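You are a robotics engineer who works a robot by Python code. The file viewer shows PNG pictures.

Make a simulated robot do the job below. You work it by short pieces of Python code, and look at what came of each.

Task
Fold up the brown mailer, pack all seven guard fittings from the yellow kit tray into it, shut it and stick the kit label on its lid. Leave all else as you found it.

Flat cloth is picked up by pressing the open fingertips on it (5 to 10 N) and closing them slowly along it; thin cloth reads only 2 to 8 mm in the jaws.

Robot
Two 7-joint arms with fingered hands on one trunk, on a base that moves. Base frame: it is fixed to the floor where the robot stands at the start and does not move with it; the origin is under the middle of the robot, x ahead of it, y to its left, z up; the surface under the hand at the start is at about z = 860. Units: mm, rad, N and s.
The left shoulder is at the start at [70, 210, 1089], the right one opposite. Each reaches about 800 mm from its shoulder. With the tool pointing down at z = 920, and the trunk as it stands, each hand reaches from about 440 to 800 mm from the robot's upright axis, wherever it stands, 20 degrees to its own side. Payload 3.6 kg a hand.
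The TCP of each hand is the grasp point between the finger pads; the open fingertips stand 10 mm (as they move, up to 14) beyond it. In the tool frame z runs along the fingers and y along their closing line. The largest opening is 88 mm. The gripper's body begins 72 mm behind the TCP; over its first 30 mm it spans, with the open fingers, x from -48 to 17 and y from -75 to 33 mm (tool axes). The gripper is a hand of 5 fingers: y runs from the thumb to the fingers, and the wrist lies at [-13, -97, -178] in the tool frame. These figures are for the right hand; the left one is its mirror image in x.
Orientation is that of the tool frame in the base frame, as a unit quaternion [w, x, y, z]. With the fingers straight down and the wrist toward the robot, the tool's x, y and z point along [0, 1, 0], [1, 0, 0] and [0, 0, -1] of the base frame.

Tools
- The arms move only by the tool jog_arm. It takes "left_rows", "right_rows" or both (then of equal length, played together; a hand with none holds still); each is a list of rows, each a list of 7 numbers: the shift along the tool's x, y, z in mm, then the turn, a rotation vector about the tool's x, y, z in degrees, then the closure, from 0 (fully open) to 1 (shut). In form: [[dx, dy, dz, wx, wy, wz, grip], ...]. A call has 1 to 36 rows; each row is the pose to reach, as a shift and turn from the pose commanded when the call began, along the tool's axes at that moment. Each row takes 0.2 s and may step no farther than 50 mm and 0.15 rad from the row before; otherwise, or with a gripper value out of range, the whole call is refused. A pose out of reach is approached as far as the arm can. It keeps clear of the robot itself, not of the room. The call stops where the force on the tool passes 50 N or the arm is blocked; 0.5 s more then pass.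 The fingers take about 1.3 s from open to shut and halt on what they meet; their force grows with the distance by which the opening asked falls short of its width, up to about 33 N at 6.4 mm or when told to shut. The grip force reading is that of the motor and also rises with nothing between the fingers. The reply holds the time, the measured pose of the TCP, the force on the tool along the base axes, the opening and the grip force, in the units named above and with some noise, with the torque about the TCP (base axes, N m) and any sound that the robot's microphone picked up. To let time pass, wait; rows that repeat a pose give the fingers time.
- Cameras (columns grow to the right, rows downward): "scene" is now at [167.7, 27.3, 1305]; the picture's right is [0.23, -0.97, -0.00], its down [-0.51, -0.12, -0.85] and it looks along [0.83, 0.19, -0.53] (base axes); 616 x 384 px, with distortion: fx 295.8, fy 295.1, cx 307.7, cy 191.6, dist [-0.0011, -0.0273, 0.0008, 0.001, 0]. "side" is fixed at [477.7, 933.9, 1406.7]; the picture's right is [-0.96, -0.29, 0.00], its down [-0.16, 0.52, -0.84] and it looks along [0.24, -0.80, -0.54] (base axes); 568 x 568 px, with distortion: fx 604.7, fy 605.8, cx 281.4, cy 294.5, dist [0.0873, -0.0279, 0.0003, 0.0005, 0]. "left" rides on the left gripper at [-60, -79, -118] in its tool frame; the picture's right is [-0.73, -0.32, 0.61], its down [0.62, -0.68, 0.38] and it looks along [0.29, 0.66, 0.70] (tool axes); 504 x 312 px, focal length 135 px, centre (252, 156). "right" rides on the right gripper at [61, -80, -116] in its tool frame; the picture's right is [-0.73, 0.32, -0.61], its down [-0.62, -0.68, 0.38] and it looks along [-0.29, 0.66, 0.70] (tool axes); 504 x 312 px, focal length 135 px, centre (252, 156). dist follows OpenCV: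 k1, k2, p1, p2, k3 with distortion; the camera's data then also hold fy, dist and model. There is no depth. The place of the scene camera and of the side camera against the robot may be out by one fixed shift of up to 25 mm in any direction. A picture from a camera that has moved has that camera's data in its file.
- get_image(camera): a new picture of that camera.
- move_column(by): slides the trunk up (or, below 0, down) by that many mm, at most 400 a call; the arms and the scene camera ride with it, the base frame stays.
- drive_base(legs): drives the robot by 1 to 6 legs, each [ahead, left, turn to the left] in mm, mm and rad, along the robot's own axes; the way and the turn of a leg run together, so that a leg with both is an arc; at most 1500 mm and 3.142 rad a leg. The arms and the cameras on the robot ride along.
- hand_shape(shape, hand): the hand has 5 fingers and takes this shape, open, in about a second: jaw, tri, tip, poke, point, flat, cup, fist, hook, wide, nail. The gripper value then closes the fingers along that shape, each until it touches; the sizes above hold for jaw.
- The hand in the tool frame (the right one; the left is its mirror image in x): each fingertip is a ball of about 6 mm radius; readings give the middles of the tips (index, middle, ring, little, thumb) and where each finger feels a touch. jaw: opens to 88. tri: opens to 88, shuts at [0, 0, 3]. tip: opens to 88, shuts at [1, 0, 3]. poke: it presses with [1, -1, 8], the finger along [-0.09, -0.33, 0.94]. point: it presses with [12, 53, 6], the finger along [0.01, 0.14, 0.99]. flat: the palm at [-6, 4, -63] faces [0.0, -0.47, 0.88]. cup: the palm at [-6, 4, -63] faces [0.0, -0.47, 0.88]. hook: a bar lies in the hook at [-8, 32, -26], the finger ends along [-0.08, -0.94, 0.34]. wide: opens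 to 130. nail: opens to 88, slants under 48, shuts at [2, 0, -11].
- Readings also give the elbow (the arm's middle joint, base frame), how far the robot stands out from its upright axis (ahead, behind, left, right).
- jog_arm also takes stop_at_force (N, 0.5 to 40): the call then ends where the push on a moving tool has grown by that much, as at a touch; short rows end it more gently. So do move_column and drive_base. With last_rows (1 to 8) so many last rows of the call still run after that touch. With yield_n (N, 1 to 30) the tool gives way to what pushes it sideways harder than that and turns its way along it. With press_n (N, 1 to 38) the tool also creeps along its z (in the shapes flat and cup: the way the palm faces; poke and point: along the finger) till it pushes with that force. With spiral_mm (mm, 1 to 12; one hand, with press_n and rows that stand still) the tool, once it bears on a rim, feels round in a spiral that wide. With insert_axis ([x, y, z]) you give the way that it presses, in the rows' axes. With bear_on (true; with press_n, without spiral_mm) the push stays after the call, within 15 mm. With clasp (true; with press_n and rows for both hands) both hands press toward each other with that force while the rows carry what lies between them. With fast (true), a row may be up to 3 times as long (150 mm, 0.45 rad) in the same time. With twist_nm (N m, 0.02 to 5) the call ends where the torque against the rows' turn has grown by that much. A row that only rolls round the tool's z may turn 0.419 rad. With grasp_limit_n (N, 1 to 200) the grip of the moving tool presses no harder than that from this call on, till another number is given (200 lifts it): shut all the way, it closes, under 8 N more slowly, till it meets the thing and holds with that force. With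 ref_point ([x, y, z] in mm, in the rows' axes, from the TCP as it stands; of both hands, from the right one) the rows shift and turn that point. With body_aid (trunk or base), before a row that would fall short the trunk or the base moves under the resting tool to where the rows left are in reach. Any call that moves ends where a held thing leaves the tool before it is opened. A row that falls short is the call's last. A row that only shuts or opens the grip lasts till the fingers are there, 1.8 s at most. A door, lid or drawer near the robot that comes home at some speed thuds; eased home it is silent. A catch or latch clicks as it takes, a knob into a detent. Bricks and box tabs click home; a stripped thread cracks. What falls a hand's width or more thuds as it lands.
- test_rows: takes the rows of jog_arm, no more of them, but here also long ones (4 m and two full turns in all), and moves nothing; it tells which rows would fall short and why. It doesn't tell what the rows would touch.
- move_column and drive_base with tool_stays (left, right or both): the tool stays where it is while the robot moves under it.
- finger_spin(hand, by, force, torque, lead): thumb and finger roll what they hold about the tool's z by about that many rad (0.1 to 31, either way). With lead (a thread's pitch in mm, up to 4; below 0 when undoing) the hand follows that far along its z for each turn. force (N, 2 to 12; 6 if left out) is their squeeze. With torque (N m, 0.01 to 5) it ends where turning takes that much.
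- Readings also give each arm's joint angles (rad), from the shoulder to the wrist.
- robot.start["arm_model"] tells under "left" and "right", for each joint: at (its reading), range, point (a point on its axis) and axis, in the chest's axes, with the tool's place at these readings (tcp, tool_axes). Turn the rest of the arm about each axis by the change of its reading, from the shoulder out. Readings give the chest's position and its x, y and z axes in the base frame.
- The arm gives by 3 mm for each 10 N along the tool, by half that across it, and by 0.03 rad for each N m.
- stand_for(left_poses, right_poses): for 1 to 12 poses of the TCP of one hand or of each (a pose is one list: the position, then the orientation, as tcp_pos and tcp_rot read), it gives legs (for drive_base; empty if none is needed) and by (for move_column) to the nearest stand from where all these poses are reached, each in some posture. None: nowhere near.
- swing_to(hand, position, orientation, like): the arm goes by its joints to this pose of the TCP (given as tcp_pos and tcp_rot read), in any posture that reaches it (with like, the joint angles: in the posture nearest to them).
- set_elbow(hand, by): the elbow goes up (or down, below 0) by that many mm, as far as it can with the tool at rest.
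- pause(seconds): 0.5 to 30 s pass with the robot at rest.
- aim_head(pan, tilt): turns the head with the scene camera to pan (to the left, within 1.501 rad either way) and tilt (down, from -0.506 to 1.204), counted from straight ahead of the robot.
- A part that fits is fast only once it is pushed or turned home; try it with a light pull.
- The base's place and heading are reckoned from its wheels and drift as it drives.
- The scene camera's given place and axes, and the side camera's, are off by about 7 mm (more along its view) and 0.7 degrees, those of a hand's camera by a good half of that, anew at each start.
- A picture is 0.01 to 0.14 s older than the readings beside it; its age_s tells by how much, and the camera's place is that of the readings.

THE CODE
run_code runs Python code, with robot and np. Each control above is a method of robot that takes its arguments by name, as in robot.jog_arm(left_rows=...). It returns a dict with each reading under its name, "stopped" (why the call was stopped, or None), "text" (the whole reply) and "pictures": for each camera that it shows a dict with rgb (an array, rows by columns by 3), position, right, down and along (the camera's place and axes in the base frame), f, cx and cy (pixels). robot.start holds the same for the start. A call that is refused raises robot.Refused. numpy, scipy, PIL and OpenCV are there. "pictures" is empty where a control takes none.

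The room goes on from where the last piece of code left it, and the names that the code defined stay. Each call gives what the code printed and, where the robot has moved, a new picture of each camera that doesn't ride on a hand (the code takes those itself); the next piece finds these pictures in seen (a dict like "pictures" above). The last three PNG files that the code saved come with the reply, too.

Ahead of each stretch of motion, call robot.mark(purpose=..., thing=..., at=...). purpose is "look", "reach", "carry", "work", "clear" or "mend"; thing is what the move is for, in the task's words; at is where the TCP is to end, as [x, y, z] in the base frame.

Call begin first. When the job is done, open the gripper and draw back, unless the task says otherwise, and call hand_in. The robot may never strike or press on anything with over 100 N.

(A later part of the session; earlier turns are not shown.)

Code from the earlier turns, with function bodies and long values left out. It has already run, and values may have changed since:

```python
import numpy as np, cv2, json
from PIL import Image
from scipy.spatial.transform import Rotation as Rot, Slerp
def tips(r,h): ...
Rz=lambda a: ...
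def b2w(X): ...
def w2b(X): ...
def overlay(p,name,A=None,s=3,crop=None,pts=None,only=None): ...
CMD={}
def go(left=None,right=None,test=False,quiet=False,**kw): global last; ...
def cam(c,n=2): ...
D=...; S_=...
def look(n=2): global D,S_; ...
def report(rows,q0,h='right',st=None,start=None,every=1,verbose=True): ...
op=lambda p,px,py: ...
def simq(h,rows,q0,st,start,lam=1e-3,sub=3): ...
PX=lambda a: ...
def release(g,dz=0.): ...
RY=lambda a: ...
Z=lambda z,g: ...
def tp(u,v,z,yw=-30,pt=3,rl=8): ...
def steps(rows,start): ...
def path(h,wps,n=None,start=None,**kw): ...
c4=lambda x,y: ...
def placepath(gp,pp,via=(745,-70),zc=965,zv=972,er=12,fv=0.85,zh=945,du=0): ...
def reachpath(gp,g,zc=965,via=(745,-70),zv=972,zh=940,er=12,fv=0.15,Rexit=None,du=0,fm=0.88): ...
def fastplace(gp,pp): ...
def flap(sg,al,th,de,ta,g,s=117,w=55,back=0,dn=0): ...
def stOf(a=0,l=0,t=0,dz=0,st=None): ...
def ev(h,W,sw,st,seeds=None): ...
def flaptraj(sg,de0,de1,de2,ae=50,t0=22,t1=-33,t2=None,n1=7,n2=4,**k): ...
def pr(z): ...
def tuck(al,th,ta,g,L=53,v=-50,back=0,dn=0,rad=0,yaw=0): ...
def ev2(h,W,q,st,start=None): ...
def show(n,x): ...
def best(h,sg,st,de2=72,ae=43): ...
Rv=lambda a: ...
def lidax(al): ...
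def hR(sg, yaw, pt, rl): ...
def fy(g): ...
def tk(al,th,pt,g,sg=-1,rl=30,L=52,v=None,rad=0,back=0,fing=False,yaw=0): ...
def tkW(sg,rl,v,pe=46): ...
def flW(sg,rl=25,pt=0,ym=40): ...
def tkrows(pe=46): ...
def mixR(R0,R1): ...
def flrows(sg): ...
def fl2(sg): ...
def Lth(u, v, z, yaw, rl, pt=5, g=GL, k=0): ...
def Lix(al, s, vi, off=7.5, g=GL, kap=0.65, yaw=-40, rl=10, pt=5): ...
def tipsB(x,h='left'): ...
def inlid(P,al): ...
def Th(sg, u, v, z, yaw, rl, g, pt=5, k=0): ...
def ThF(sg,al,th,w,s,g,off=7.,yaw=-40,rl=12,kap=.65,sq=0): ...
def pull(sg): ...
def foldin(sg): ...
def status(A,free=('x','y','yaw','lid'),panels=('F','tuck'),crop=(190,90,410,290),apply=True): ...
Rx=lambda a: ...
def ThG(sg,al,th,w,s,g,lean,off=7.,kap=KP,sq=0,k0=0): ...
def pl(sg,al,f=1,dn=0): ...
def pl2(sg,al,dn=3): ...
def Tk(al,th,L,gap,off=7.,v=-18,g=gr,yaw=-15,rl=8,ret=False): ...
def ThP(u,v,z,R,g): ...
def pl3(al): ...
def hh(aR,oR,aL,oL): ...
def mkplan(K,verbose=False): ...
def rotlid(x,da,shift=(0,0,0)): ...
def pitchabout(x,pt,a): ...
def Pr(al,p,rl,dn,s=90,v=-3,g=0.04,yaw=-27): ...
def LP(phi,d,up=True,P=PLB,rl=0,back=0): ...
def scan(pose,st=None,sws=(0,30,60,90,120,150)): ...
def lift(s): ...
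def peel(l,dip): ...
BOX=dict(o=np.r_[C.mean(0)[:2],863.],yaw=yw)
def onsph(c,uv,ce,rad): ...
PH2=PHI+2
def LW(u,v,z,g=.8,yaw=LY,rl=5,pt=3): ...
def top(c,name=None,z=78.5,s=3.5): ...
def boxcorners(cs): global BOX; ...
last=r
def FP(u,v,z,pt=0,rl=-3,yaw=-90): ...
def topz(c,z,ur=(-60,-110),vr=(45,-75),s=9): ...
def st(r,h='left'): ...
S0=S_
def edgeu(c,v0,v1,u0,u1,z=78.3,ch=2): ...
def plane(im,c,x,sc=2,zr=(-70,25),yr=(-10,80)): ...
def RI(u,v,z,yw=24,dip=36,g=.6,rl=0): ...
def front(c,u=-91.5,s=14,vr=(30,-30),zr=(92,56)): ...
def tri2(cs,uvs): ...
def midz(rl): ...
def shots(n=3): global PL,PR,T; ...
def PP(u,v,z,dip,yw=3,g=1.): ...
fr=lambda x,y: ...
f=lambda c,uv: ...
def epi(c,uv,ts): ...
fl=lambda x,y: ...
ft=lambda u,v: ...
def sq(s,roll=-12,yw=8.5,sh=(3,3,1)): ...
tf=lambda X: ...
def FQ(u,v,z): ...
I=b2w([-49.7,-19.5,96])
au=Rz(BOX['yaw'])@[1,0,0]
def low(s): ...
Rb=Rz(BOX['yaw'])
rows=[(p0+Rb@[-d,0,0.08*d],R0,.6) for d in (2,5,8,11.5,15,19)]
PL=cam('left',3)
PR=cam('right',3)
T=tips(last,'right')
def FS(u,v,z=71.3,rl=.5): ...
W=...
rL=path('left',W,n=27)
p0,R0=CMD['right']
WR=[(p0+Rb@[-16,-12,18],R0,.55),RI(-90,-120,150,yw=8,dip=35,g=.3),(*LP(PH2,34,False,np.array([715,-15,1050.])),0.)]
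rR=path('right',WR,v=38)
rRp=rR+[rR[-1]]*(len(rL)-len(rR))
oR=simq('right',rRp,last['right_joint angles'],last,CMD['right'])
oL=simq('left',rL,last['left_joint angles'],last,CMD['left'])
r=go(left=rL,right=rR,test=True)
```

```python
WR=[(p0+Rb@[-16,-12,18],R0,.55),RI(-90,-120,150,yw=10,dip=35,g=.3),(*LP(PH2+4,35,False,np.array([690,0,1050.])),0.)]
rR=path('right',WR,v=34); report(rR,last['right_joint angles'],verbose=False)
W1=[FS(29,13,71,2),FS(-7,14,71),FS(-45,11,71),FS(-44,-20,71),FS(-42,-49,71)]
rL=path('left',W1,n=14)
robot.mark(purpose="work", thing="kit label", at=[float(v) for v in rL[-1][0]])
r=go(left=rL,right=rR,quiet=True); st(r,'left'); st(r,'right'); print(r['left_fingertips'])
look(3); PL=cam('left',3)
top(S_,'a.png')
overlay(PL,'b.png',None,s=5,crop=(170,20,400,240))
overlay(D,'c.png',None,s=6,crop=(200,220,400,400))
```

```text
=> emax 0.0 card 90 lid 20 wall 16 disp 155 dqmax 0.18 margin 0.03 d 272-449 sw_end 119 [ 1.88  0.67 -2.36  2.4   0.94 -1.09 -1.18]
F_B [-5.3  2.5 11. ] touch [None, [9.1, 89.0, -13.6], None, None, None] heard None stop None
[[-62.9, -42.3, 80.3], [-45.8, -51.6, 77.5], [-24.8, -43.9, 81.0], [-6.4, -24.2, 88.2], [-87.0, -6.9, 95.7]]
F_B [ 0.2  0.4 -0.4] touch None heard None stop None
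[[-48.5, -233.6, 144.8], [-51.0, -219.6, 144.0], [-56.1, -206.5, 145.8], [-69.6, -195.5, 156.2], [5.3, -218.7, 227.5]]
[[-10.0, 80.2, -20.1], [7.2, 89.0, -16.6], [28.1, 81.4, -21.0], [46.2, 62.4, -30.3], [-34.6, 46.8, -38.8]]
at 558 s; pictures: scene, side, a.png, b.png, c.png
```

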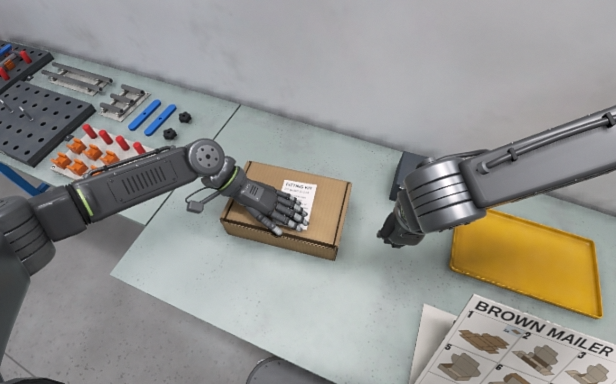

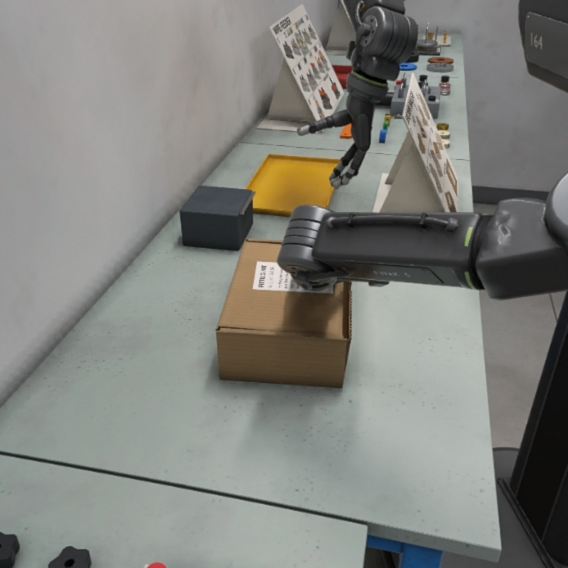

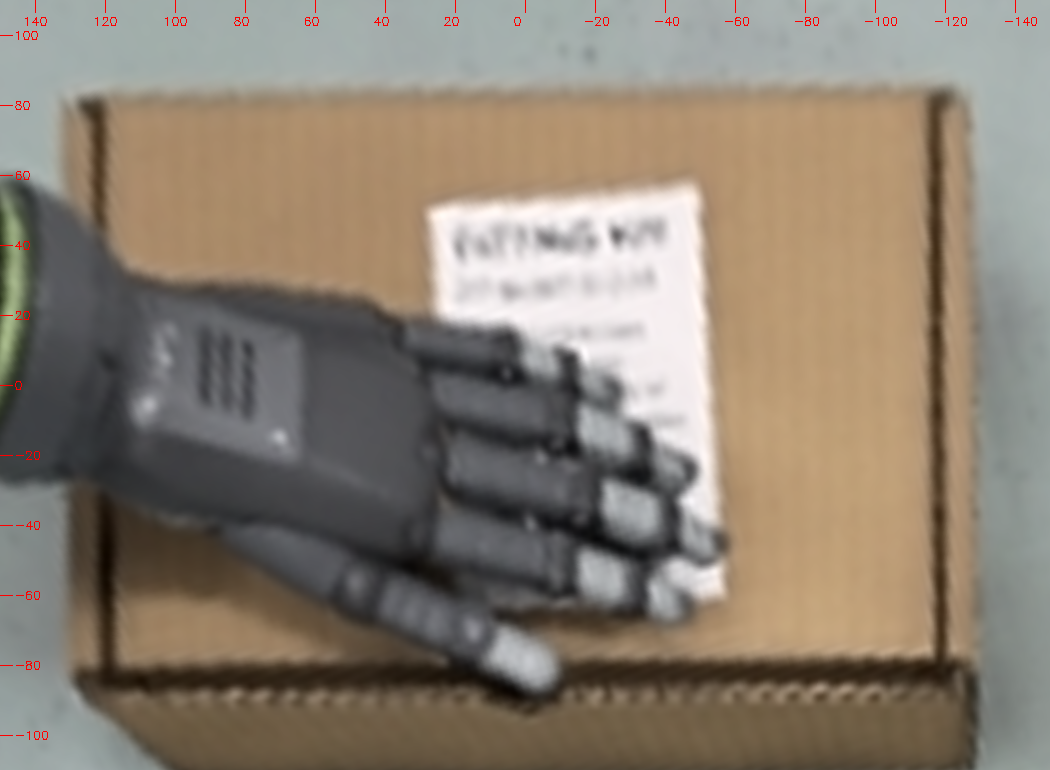

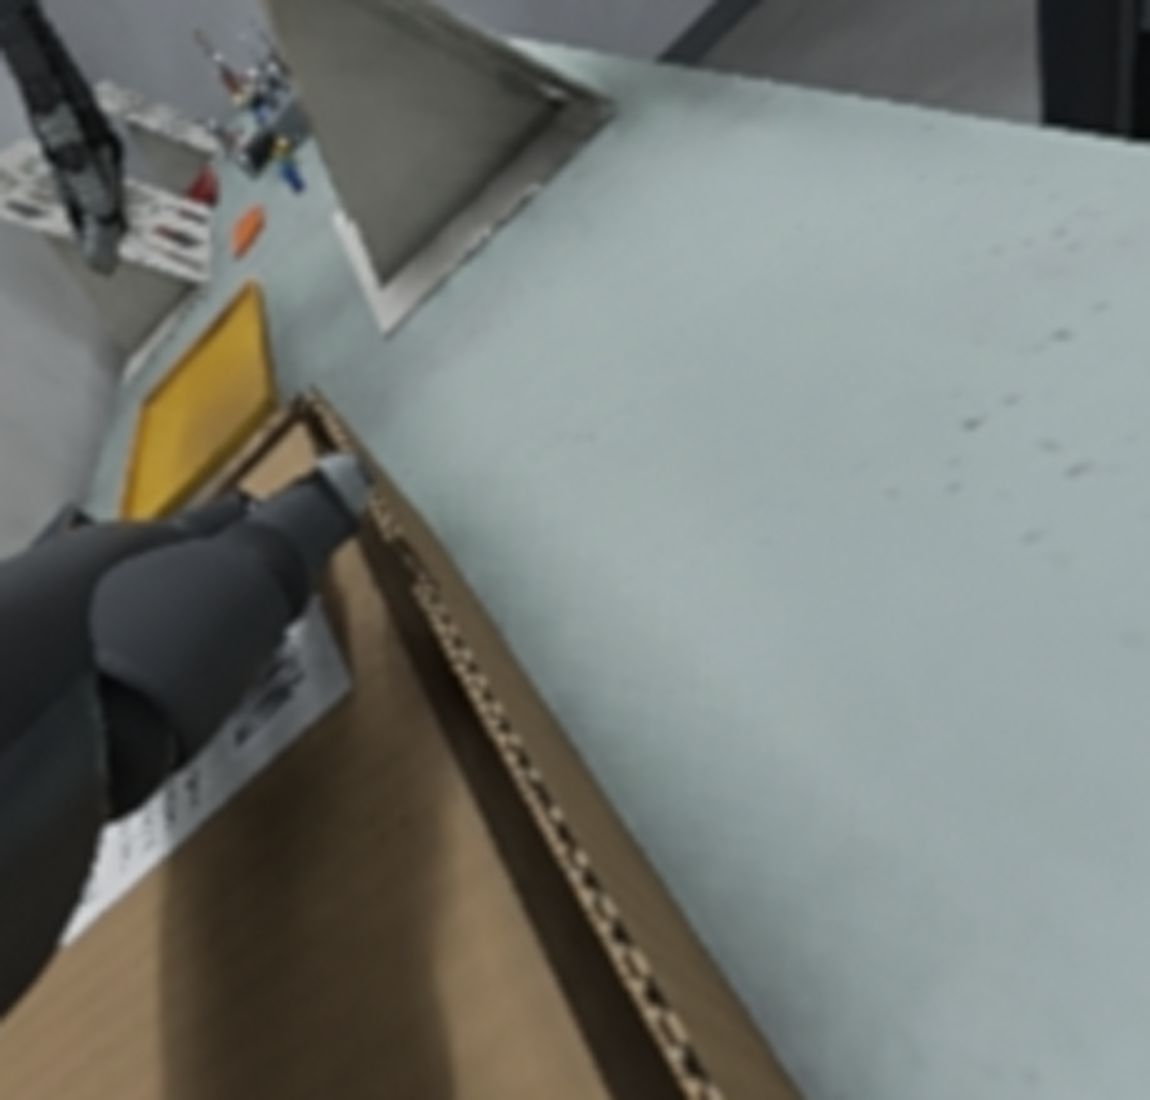

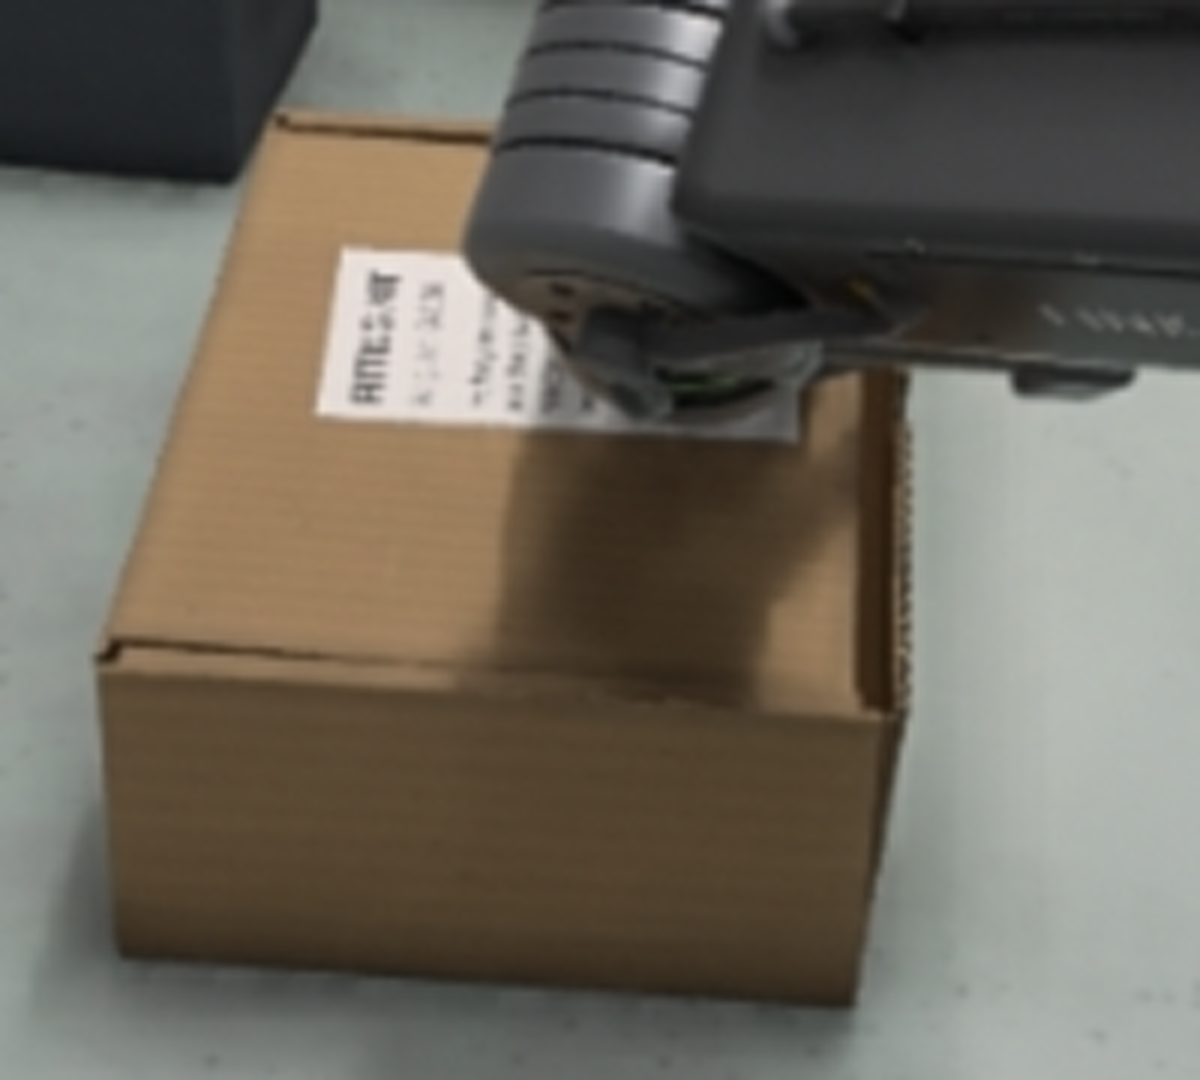

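```python
W2=[FS(-7,-48,71.7),FS(35,-44,72,2),FS(32,-26,72,2),FS(-4,-28,72),FS(-26,-26,71.7),FS(-22,-4,71.7),FS(4,0,72)]
rL=path('left',W2,n=17); print(steps(rL,CMD['left'])); report(rL,last['left_joint angles'],h='left',verbose=False)
robot.mark(purpose="work", thing="kit label", at=[float(v) for v in rL[-1][0]])
r=go(left=rL,quiet=True); st(r,'left')
look(3); PL=cam('left',3); PR=cam('right',3)
top(S_,'a.png')
overlay(PL,'b.png',None,s=5,crop=(170,20,400,240))
overlay(D,'c.png',None,s=6,crop=(200,220,400,400))
```

```text
(np.float64(16.868524466052598), 0.009724934546869252)
=> emax 0.0 card 314 lid -7 wall -8 disp 193 dqmax 0.11 margin 0.26 d 490-557 sw_end 88 [ 1.03  0.6  -1.49  1.14  2.05 -1.07 -1.6 ]
F_B [-5.8  1.4  9.3] touch [None, [1.0, 88.3, -13.3], None, None, None] heard None stop None
[[-20.0, 7.5, 82.1], [-9.3, -1.1, 78.2], [17.4, 5.5, 82.4], [36.5, 25.5, 90.2], [-44.1, 42.8, 97.7]]
at 562 s; pictures: scene, side, a.png, b.png, c.png
```

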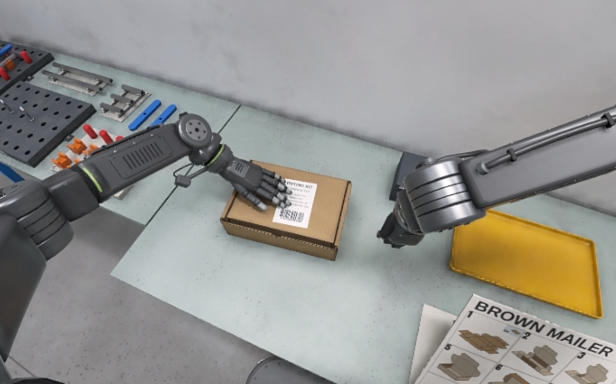

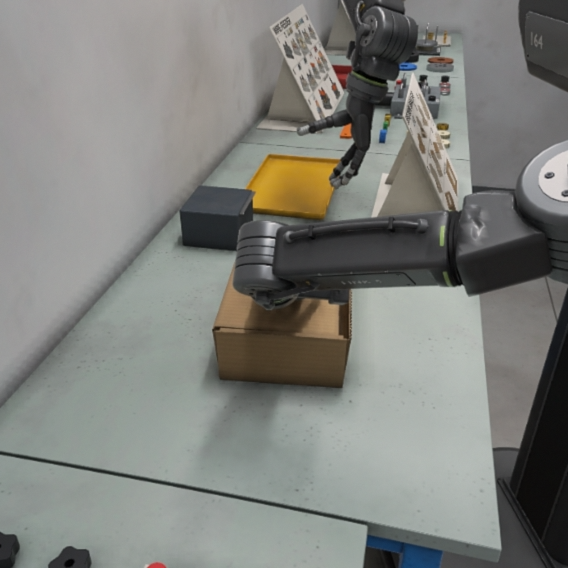

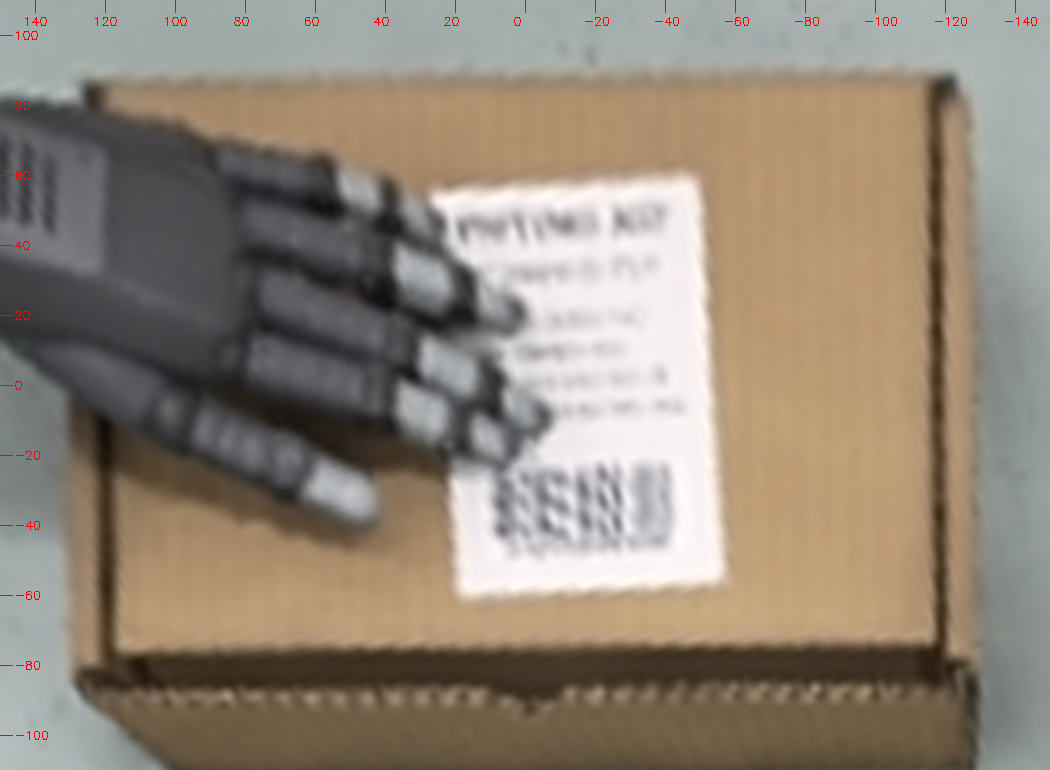

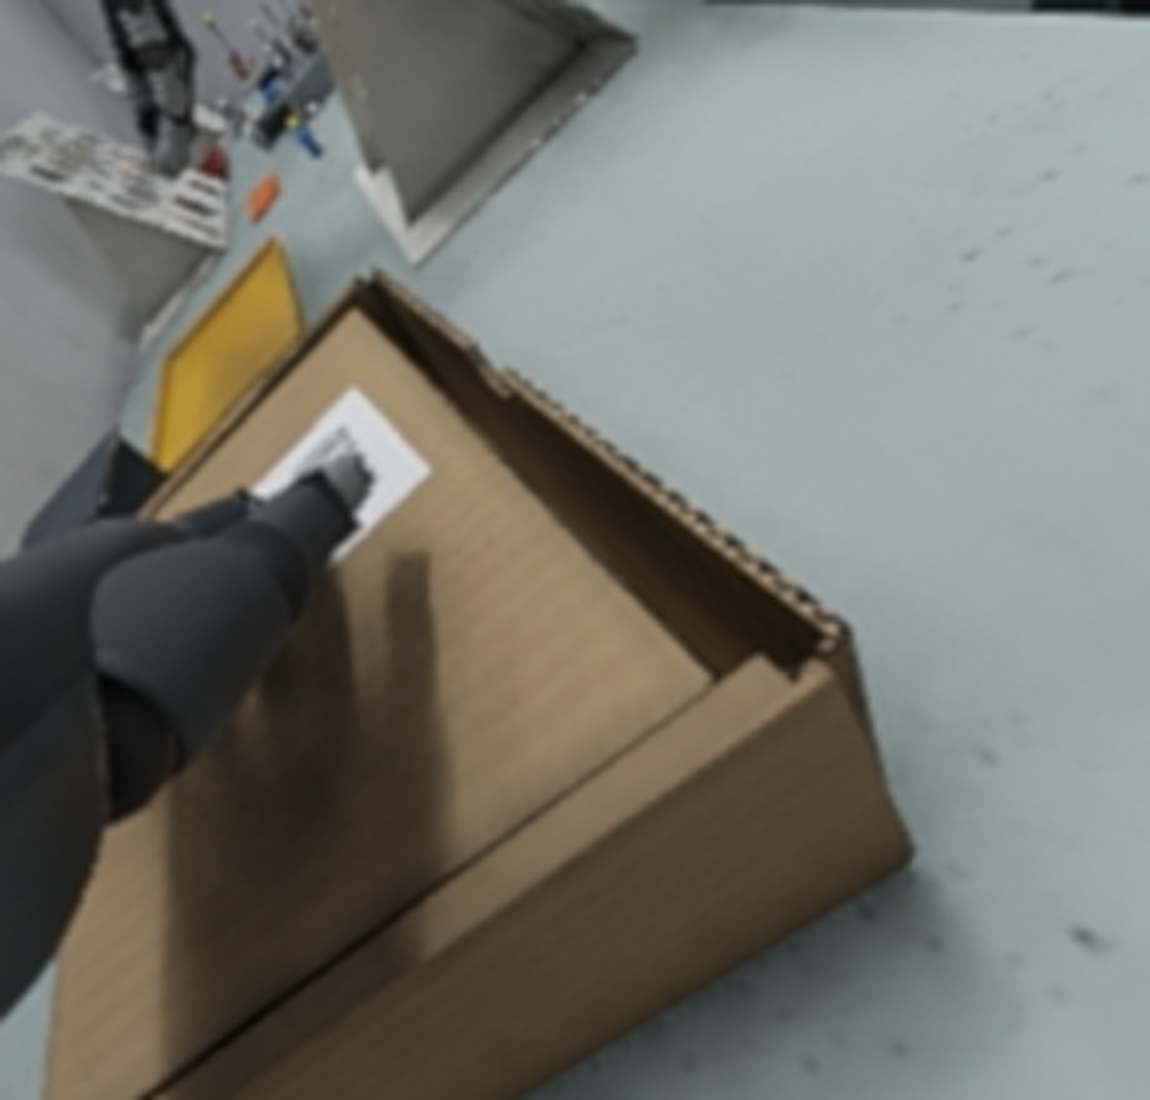

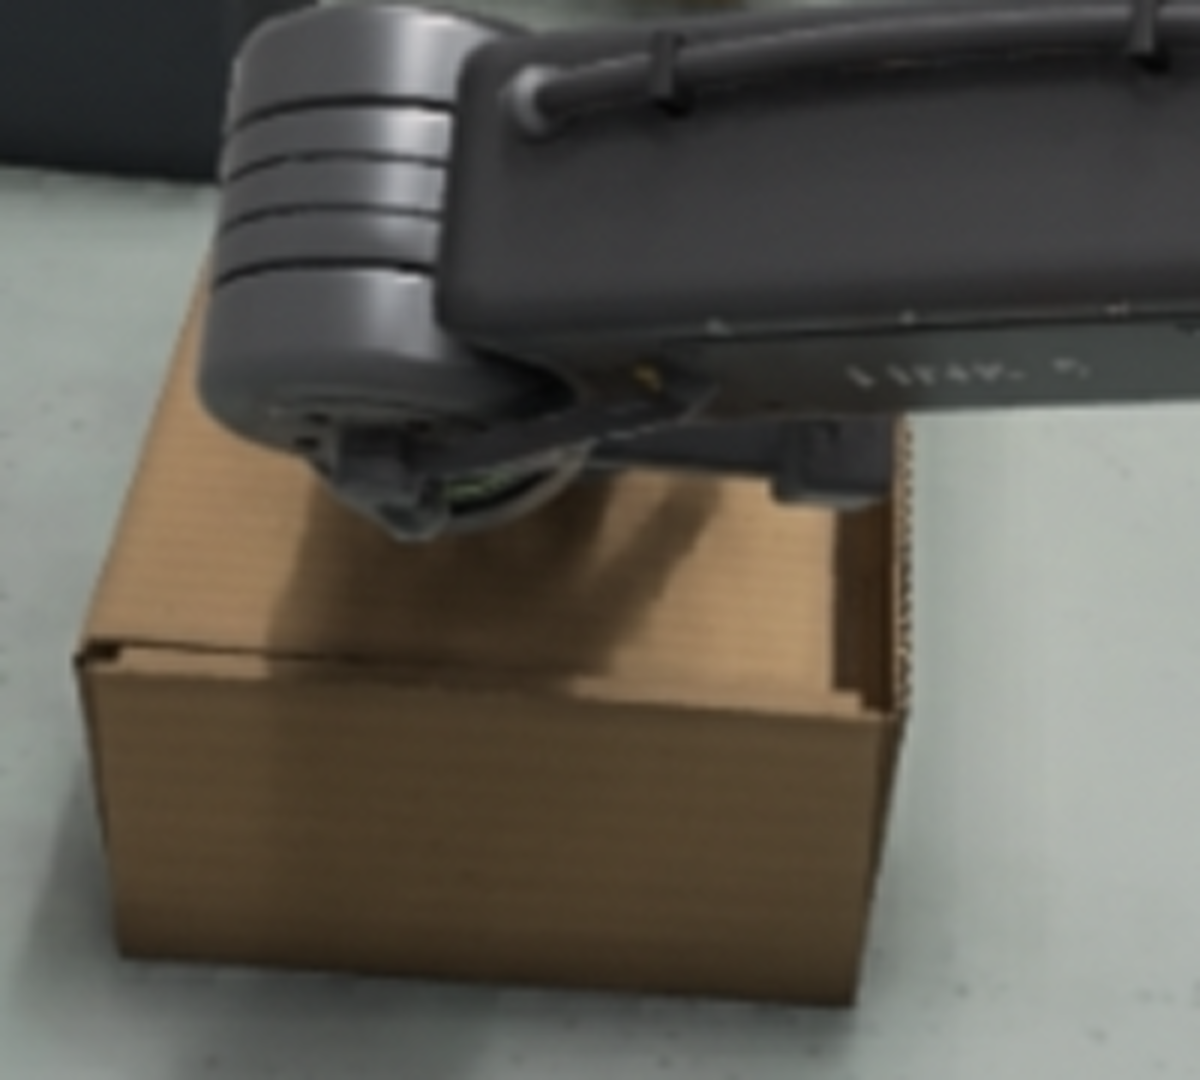

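```python
rows=[FS(u,v,z) for u,v,z in ((0,0,72.5),(-9,-1,73.2),(-19,-2,74),(-27,-3,75),(-32,-3,78),(-34,-1,85),(-34,6,97),(-34,14,106))]
r=go(left=rows,quiet=True); st(r,'left')
look(4); PL=cam('left',3); PR=cam('right',3)
top(S_,'a.png')
overlay(PL,'b.png',None,s=5,crop=(170,20,400,240))
overlay(D,'c.png',None,s=6,crop=(200,220,400,400))
```

```text
F_B [ 0.9 -0.5  0.4] touch None heard None stop None
[[-54.0, 20.2, 109.6], [-34.8, 11.3, 106.1], [-16.6, 18.8, 109.7], [2.2, 38.8, 117.9], [-78.6, 54.7, 126.2]]
at 565 s; pictures: scene, side, a.png, b.png, c.png
```

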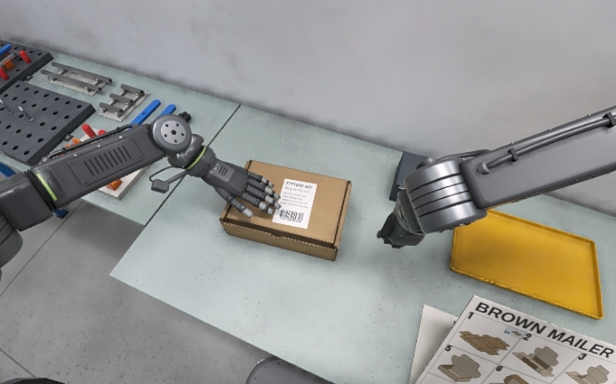

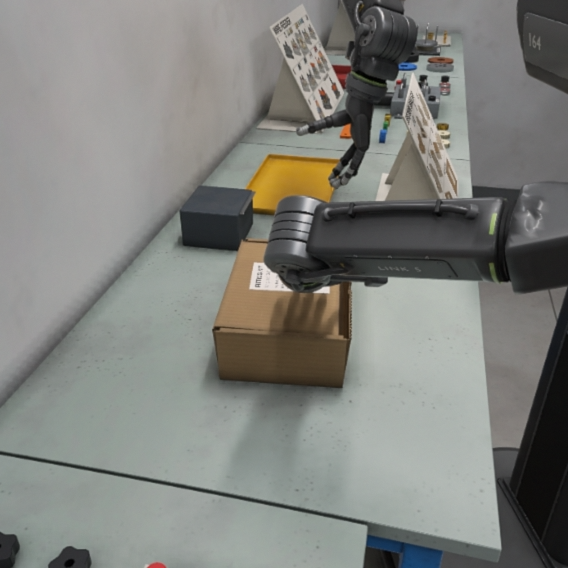

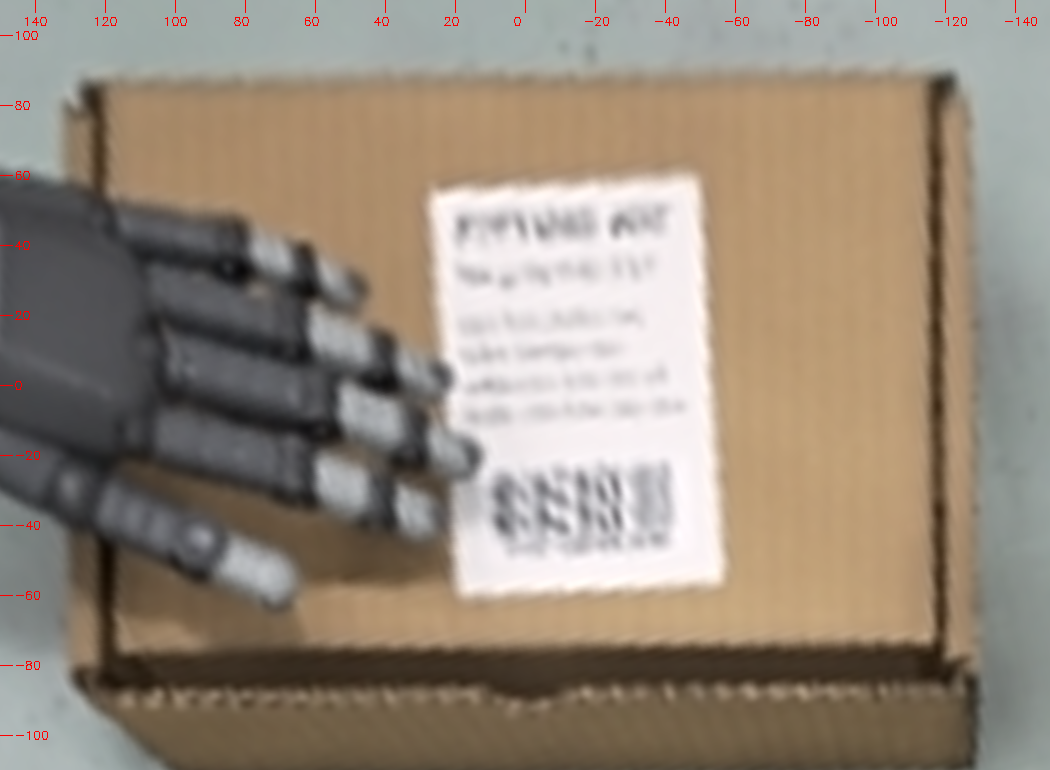

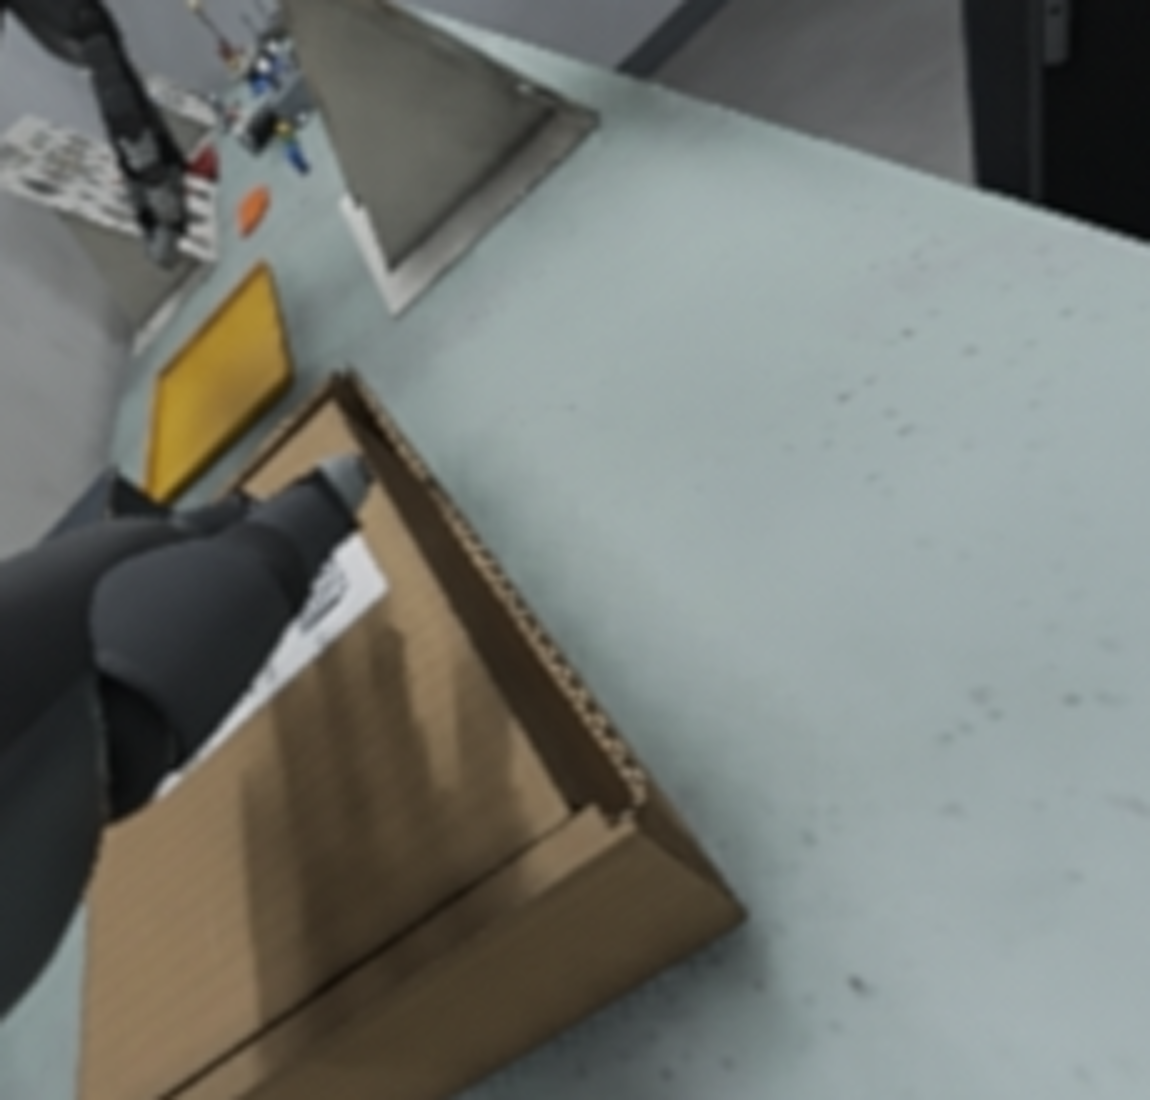

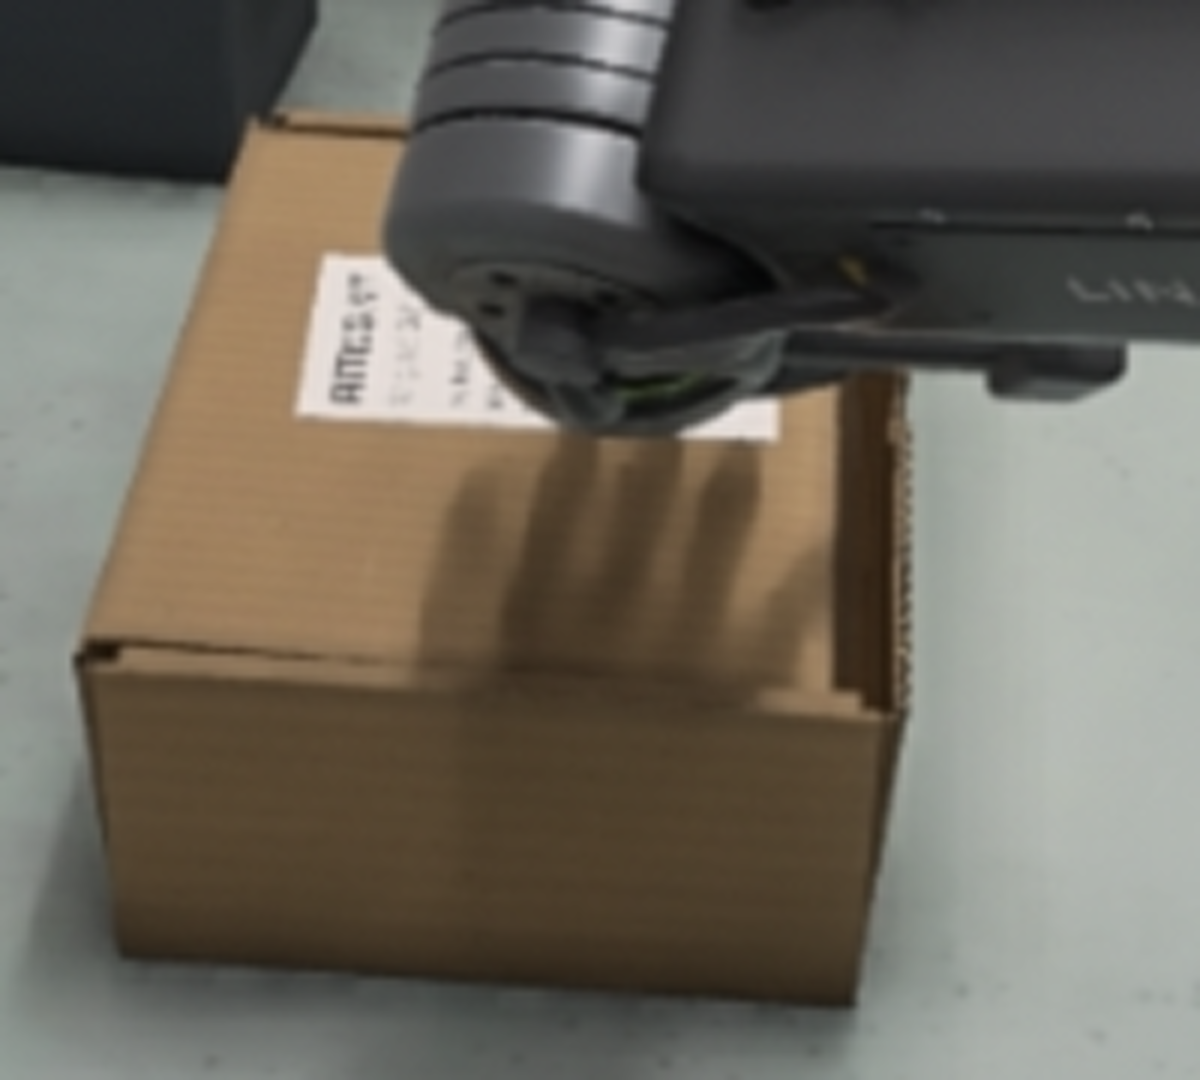

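```python
look(3); S1=S_; D1=D
rows=path('left',[FS(20,8,103),FS(66,0,92),FS(73,-2,82)],n=7)+[FS(u,-2,z) for u,z in ((73,76.5),(72.5,73),(70,71.5),(65,71),(60,71),(55,71),(51,71),(49.5,71))]
report(rows,last['left_joint angles'],h='left',verbose=False); print(steps(rows,CMD['left']))
robot.mark(purpose="mend", thing="brown mailer", at=[float(v) for v in rows[-1][0]])
r=go(left=rows,quiet=True); st(r,'left')
look(4); PL=cam('left',3)
Image.fromarray(np.hstack([top(S1,s=3),top(S_,s=3)])).save('a.png')
overlay(PL,'b.png',None,s=5,crop=(170,20,400,240))
overlay(D,'c.png',None,s=6,crop=(200,220,400,400))
```

```text
=> emax 0.0 card 378 lid -10 wall -6 disp 228 dqmax 0.18 margin 0.15 d 495-590 sw_end 86 [ 1.07  0.43 -1.48  0.83  2.1  -1.16 -1.71]
(np.float64(23.04976550925566), 1.4844960321976597e-17)
F_B [ 2.6 -0.6 10.3] touch [[-10.6, 79.4, -15.8], [9.8, 90.2, -16.3], [27.1, 82.1, -16.8], None, None] heard None stop None
[[33.0, 4.2, 82.5], [53.5, -6.0, 81.4], [70.1, 2.2, 82.8], [89.0, 23.6, 90.4], [8.1, 38.8, 98.2]]
at 568 s; pictures: scene, side, a.png, b.png, c.png
```

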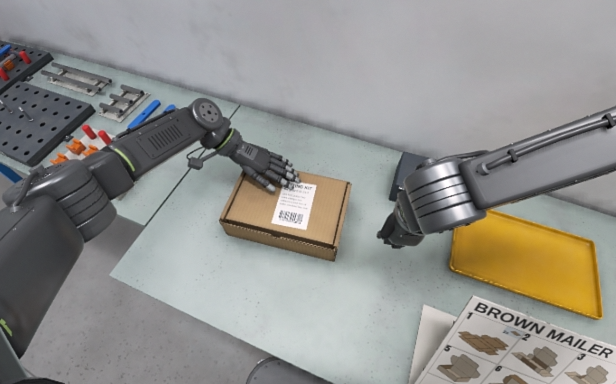

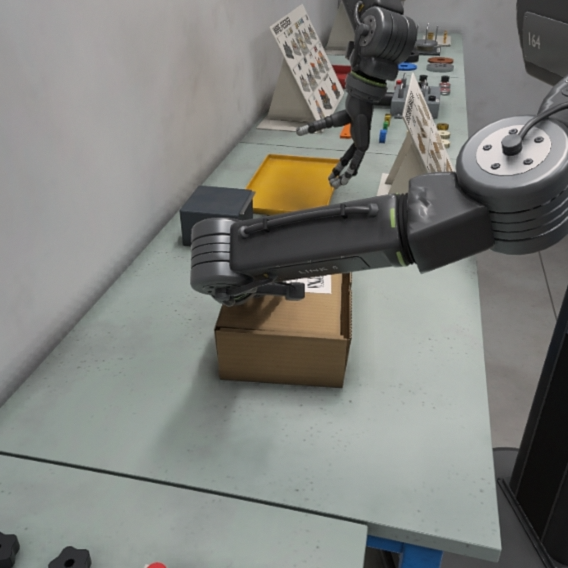

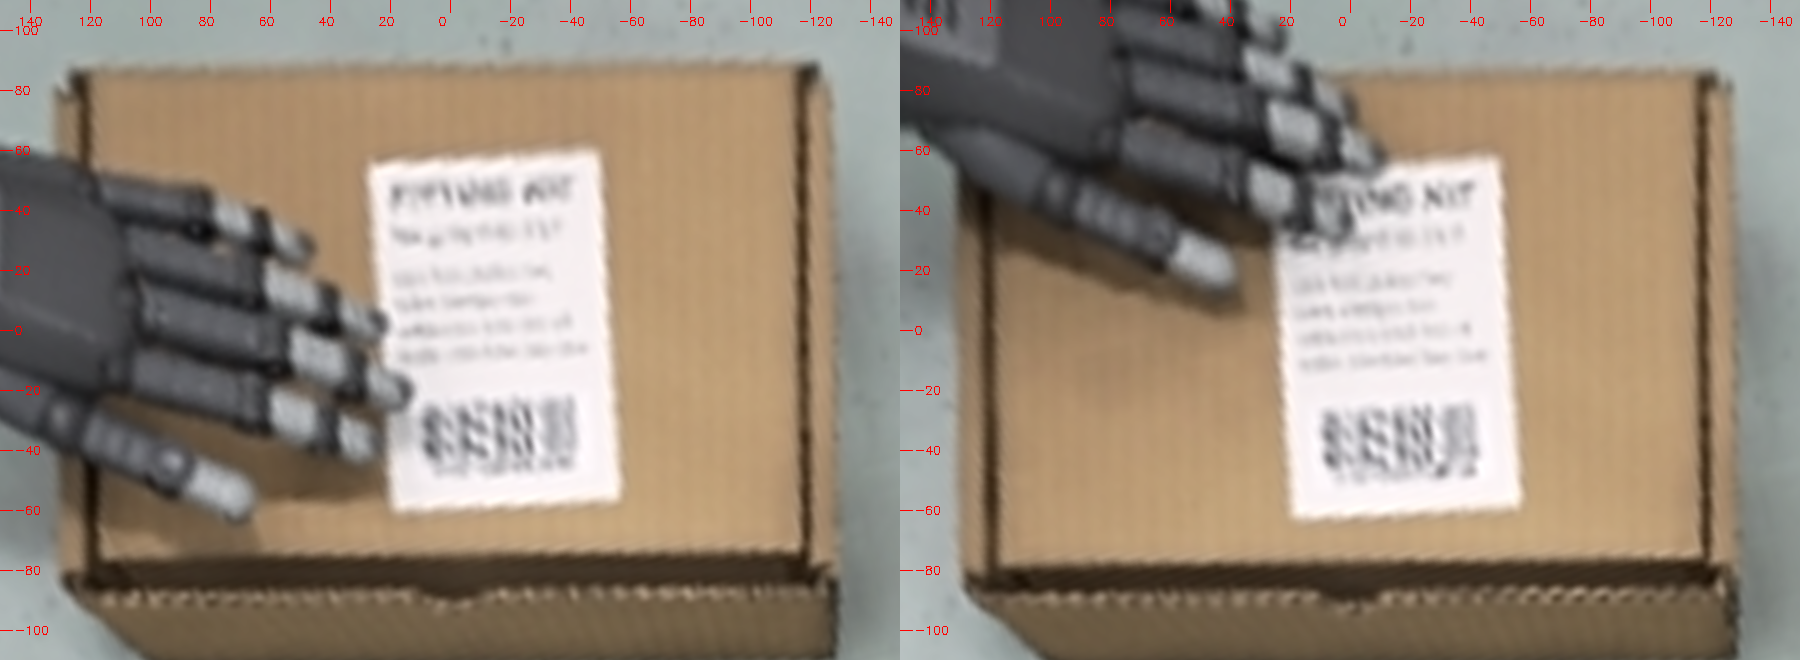

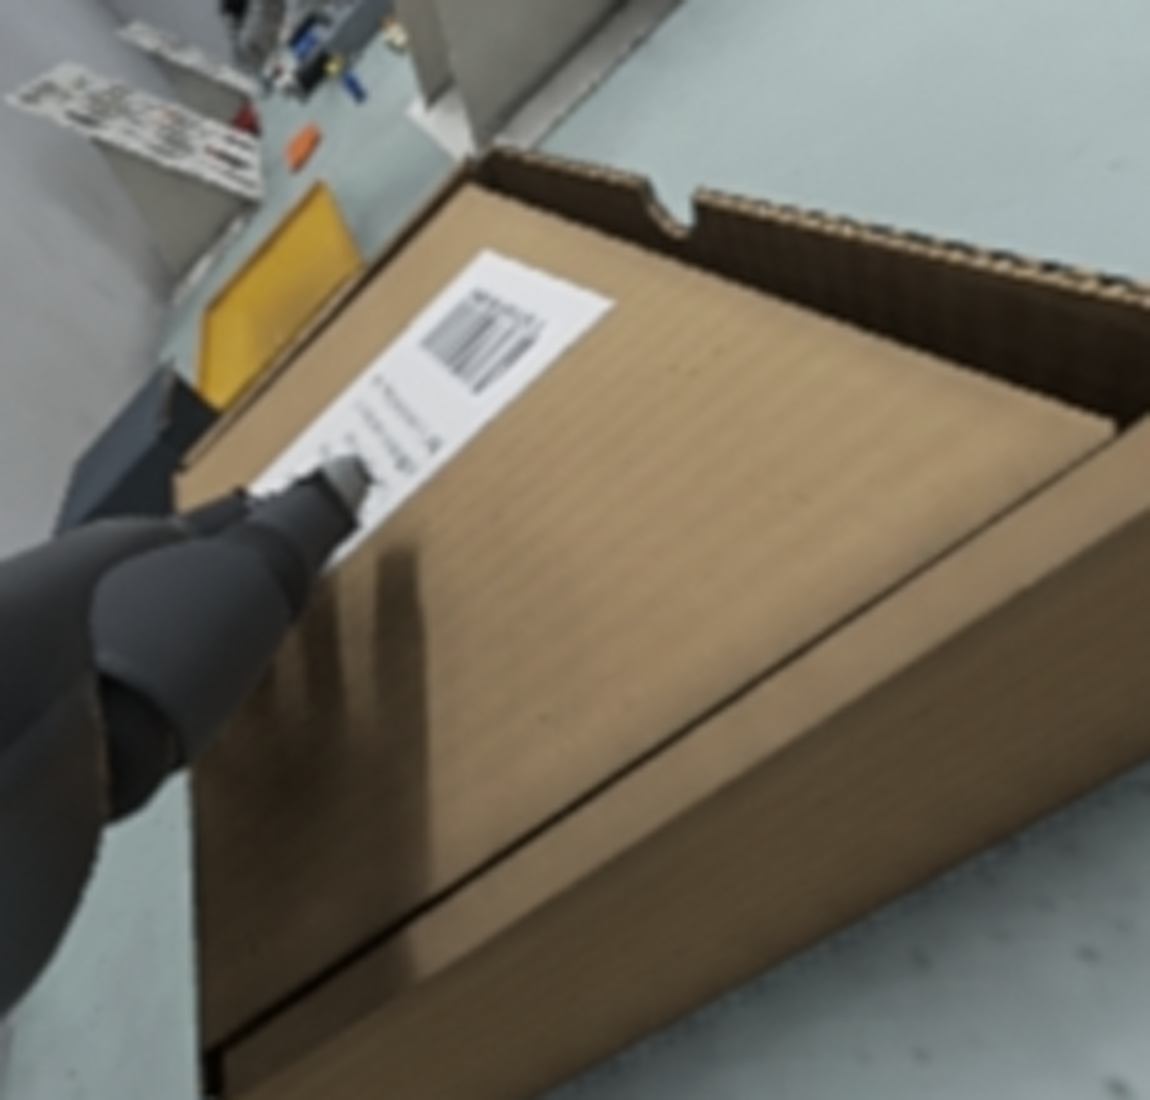

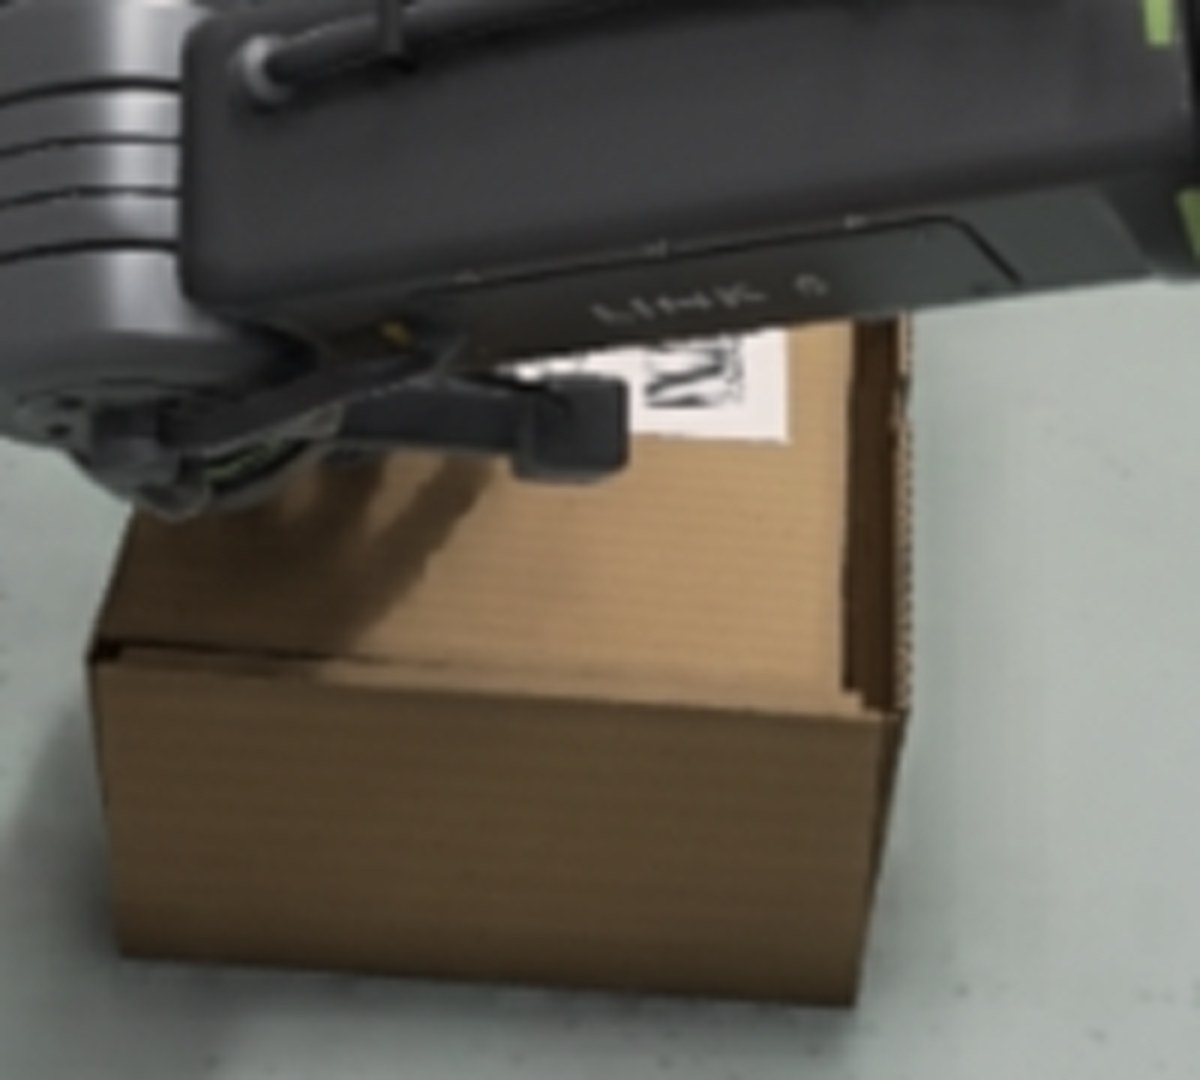

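```python
rows=[FS(u,-2,z,rl) for u,z,rl in ((49,68.5,2),(47,66,3.5),(43.5,65.5,4),(40,65.5,4),(37,65.5,4),(35.5,65.8,4))]
r=go(left=rows,quiet=True); st(r,'left')
look(4)
Image.fromarray(np.hstack([top(S0,s=3),top(S_,s=3)])).save('a.png')
overlay(D,'c.png',None,s=6,crop=(200,220,400,400))
for nm,c in (('orig',S0),('leaning',S1),('now',S_)):
    print(nm,'lid back',edgeu(c,-105,-70,70,96),'lid front',edgeu(c,-105,-70,-84,-66,ch=0))
```

```text
F_B [ 6.8 -1.9 17.6] touch [[-8.8, 79.5, -14.5], [9.9, 90.1, -15.1], [29.2, 81.4, -18.0], None, None] heard None stop None
[[20.3, 4.0, 83.6], [39.1, -6.0, 79.7], [59.1, 1.5, 82.2], [76.7, 23.3, 88.3], [-3.8, 38.7, 99.5]]
orig lid back 79.94 lid front -82.82
leaning lid back 89.97 lid front -73.82
now lid back 80.34 lid front -82.65
at 570 s; pictures: scene, side, a.png, c.png
```

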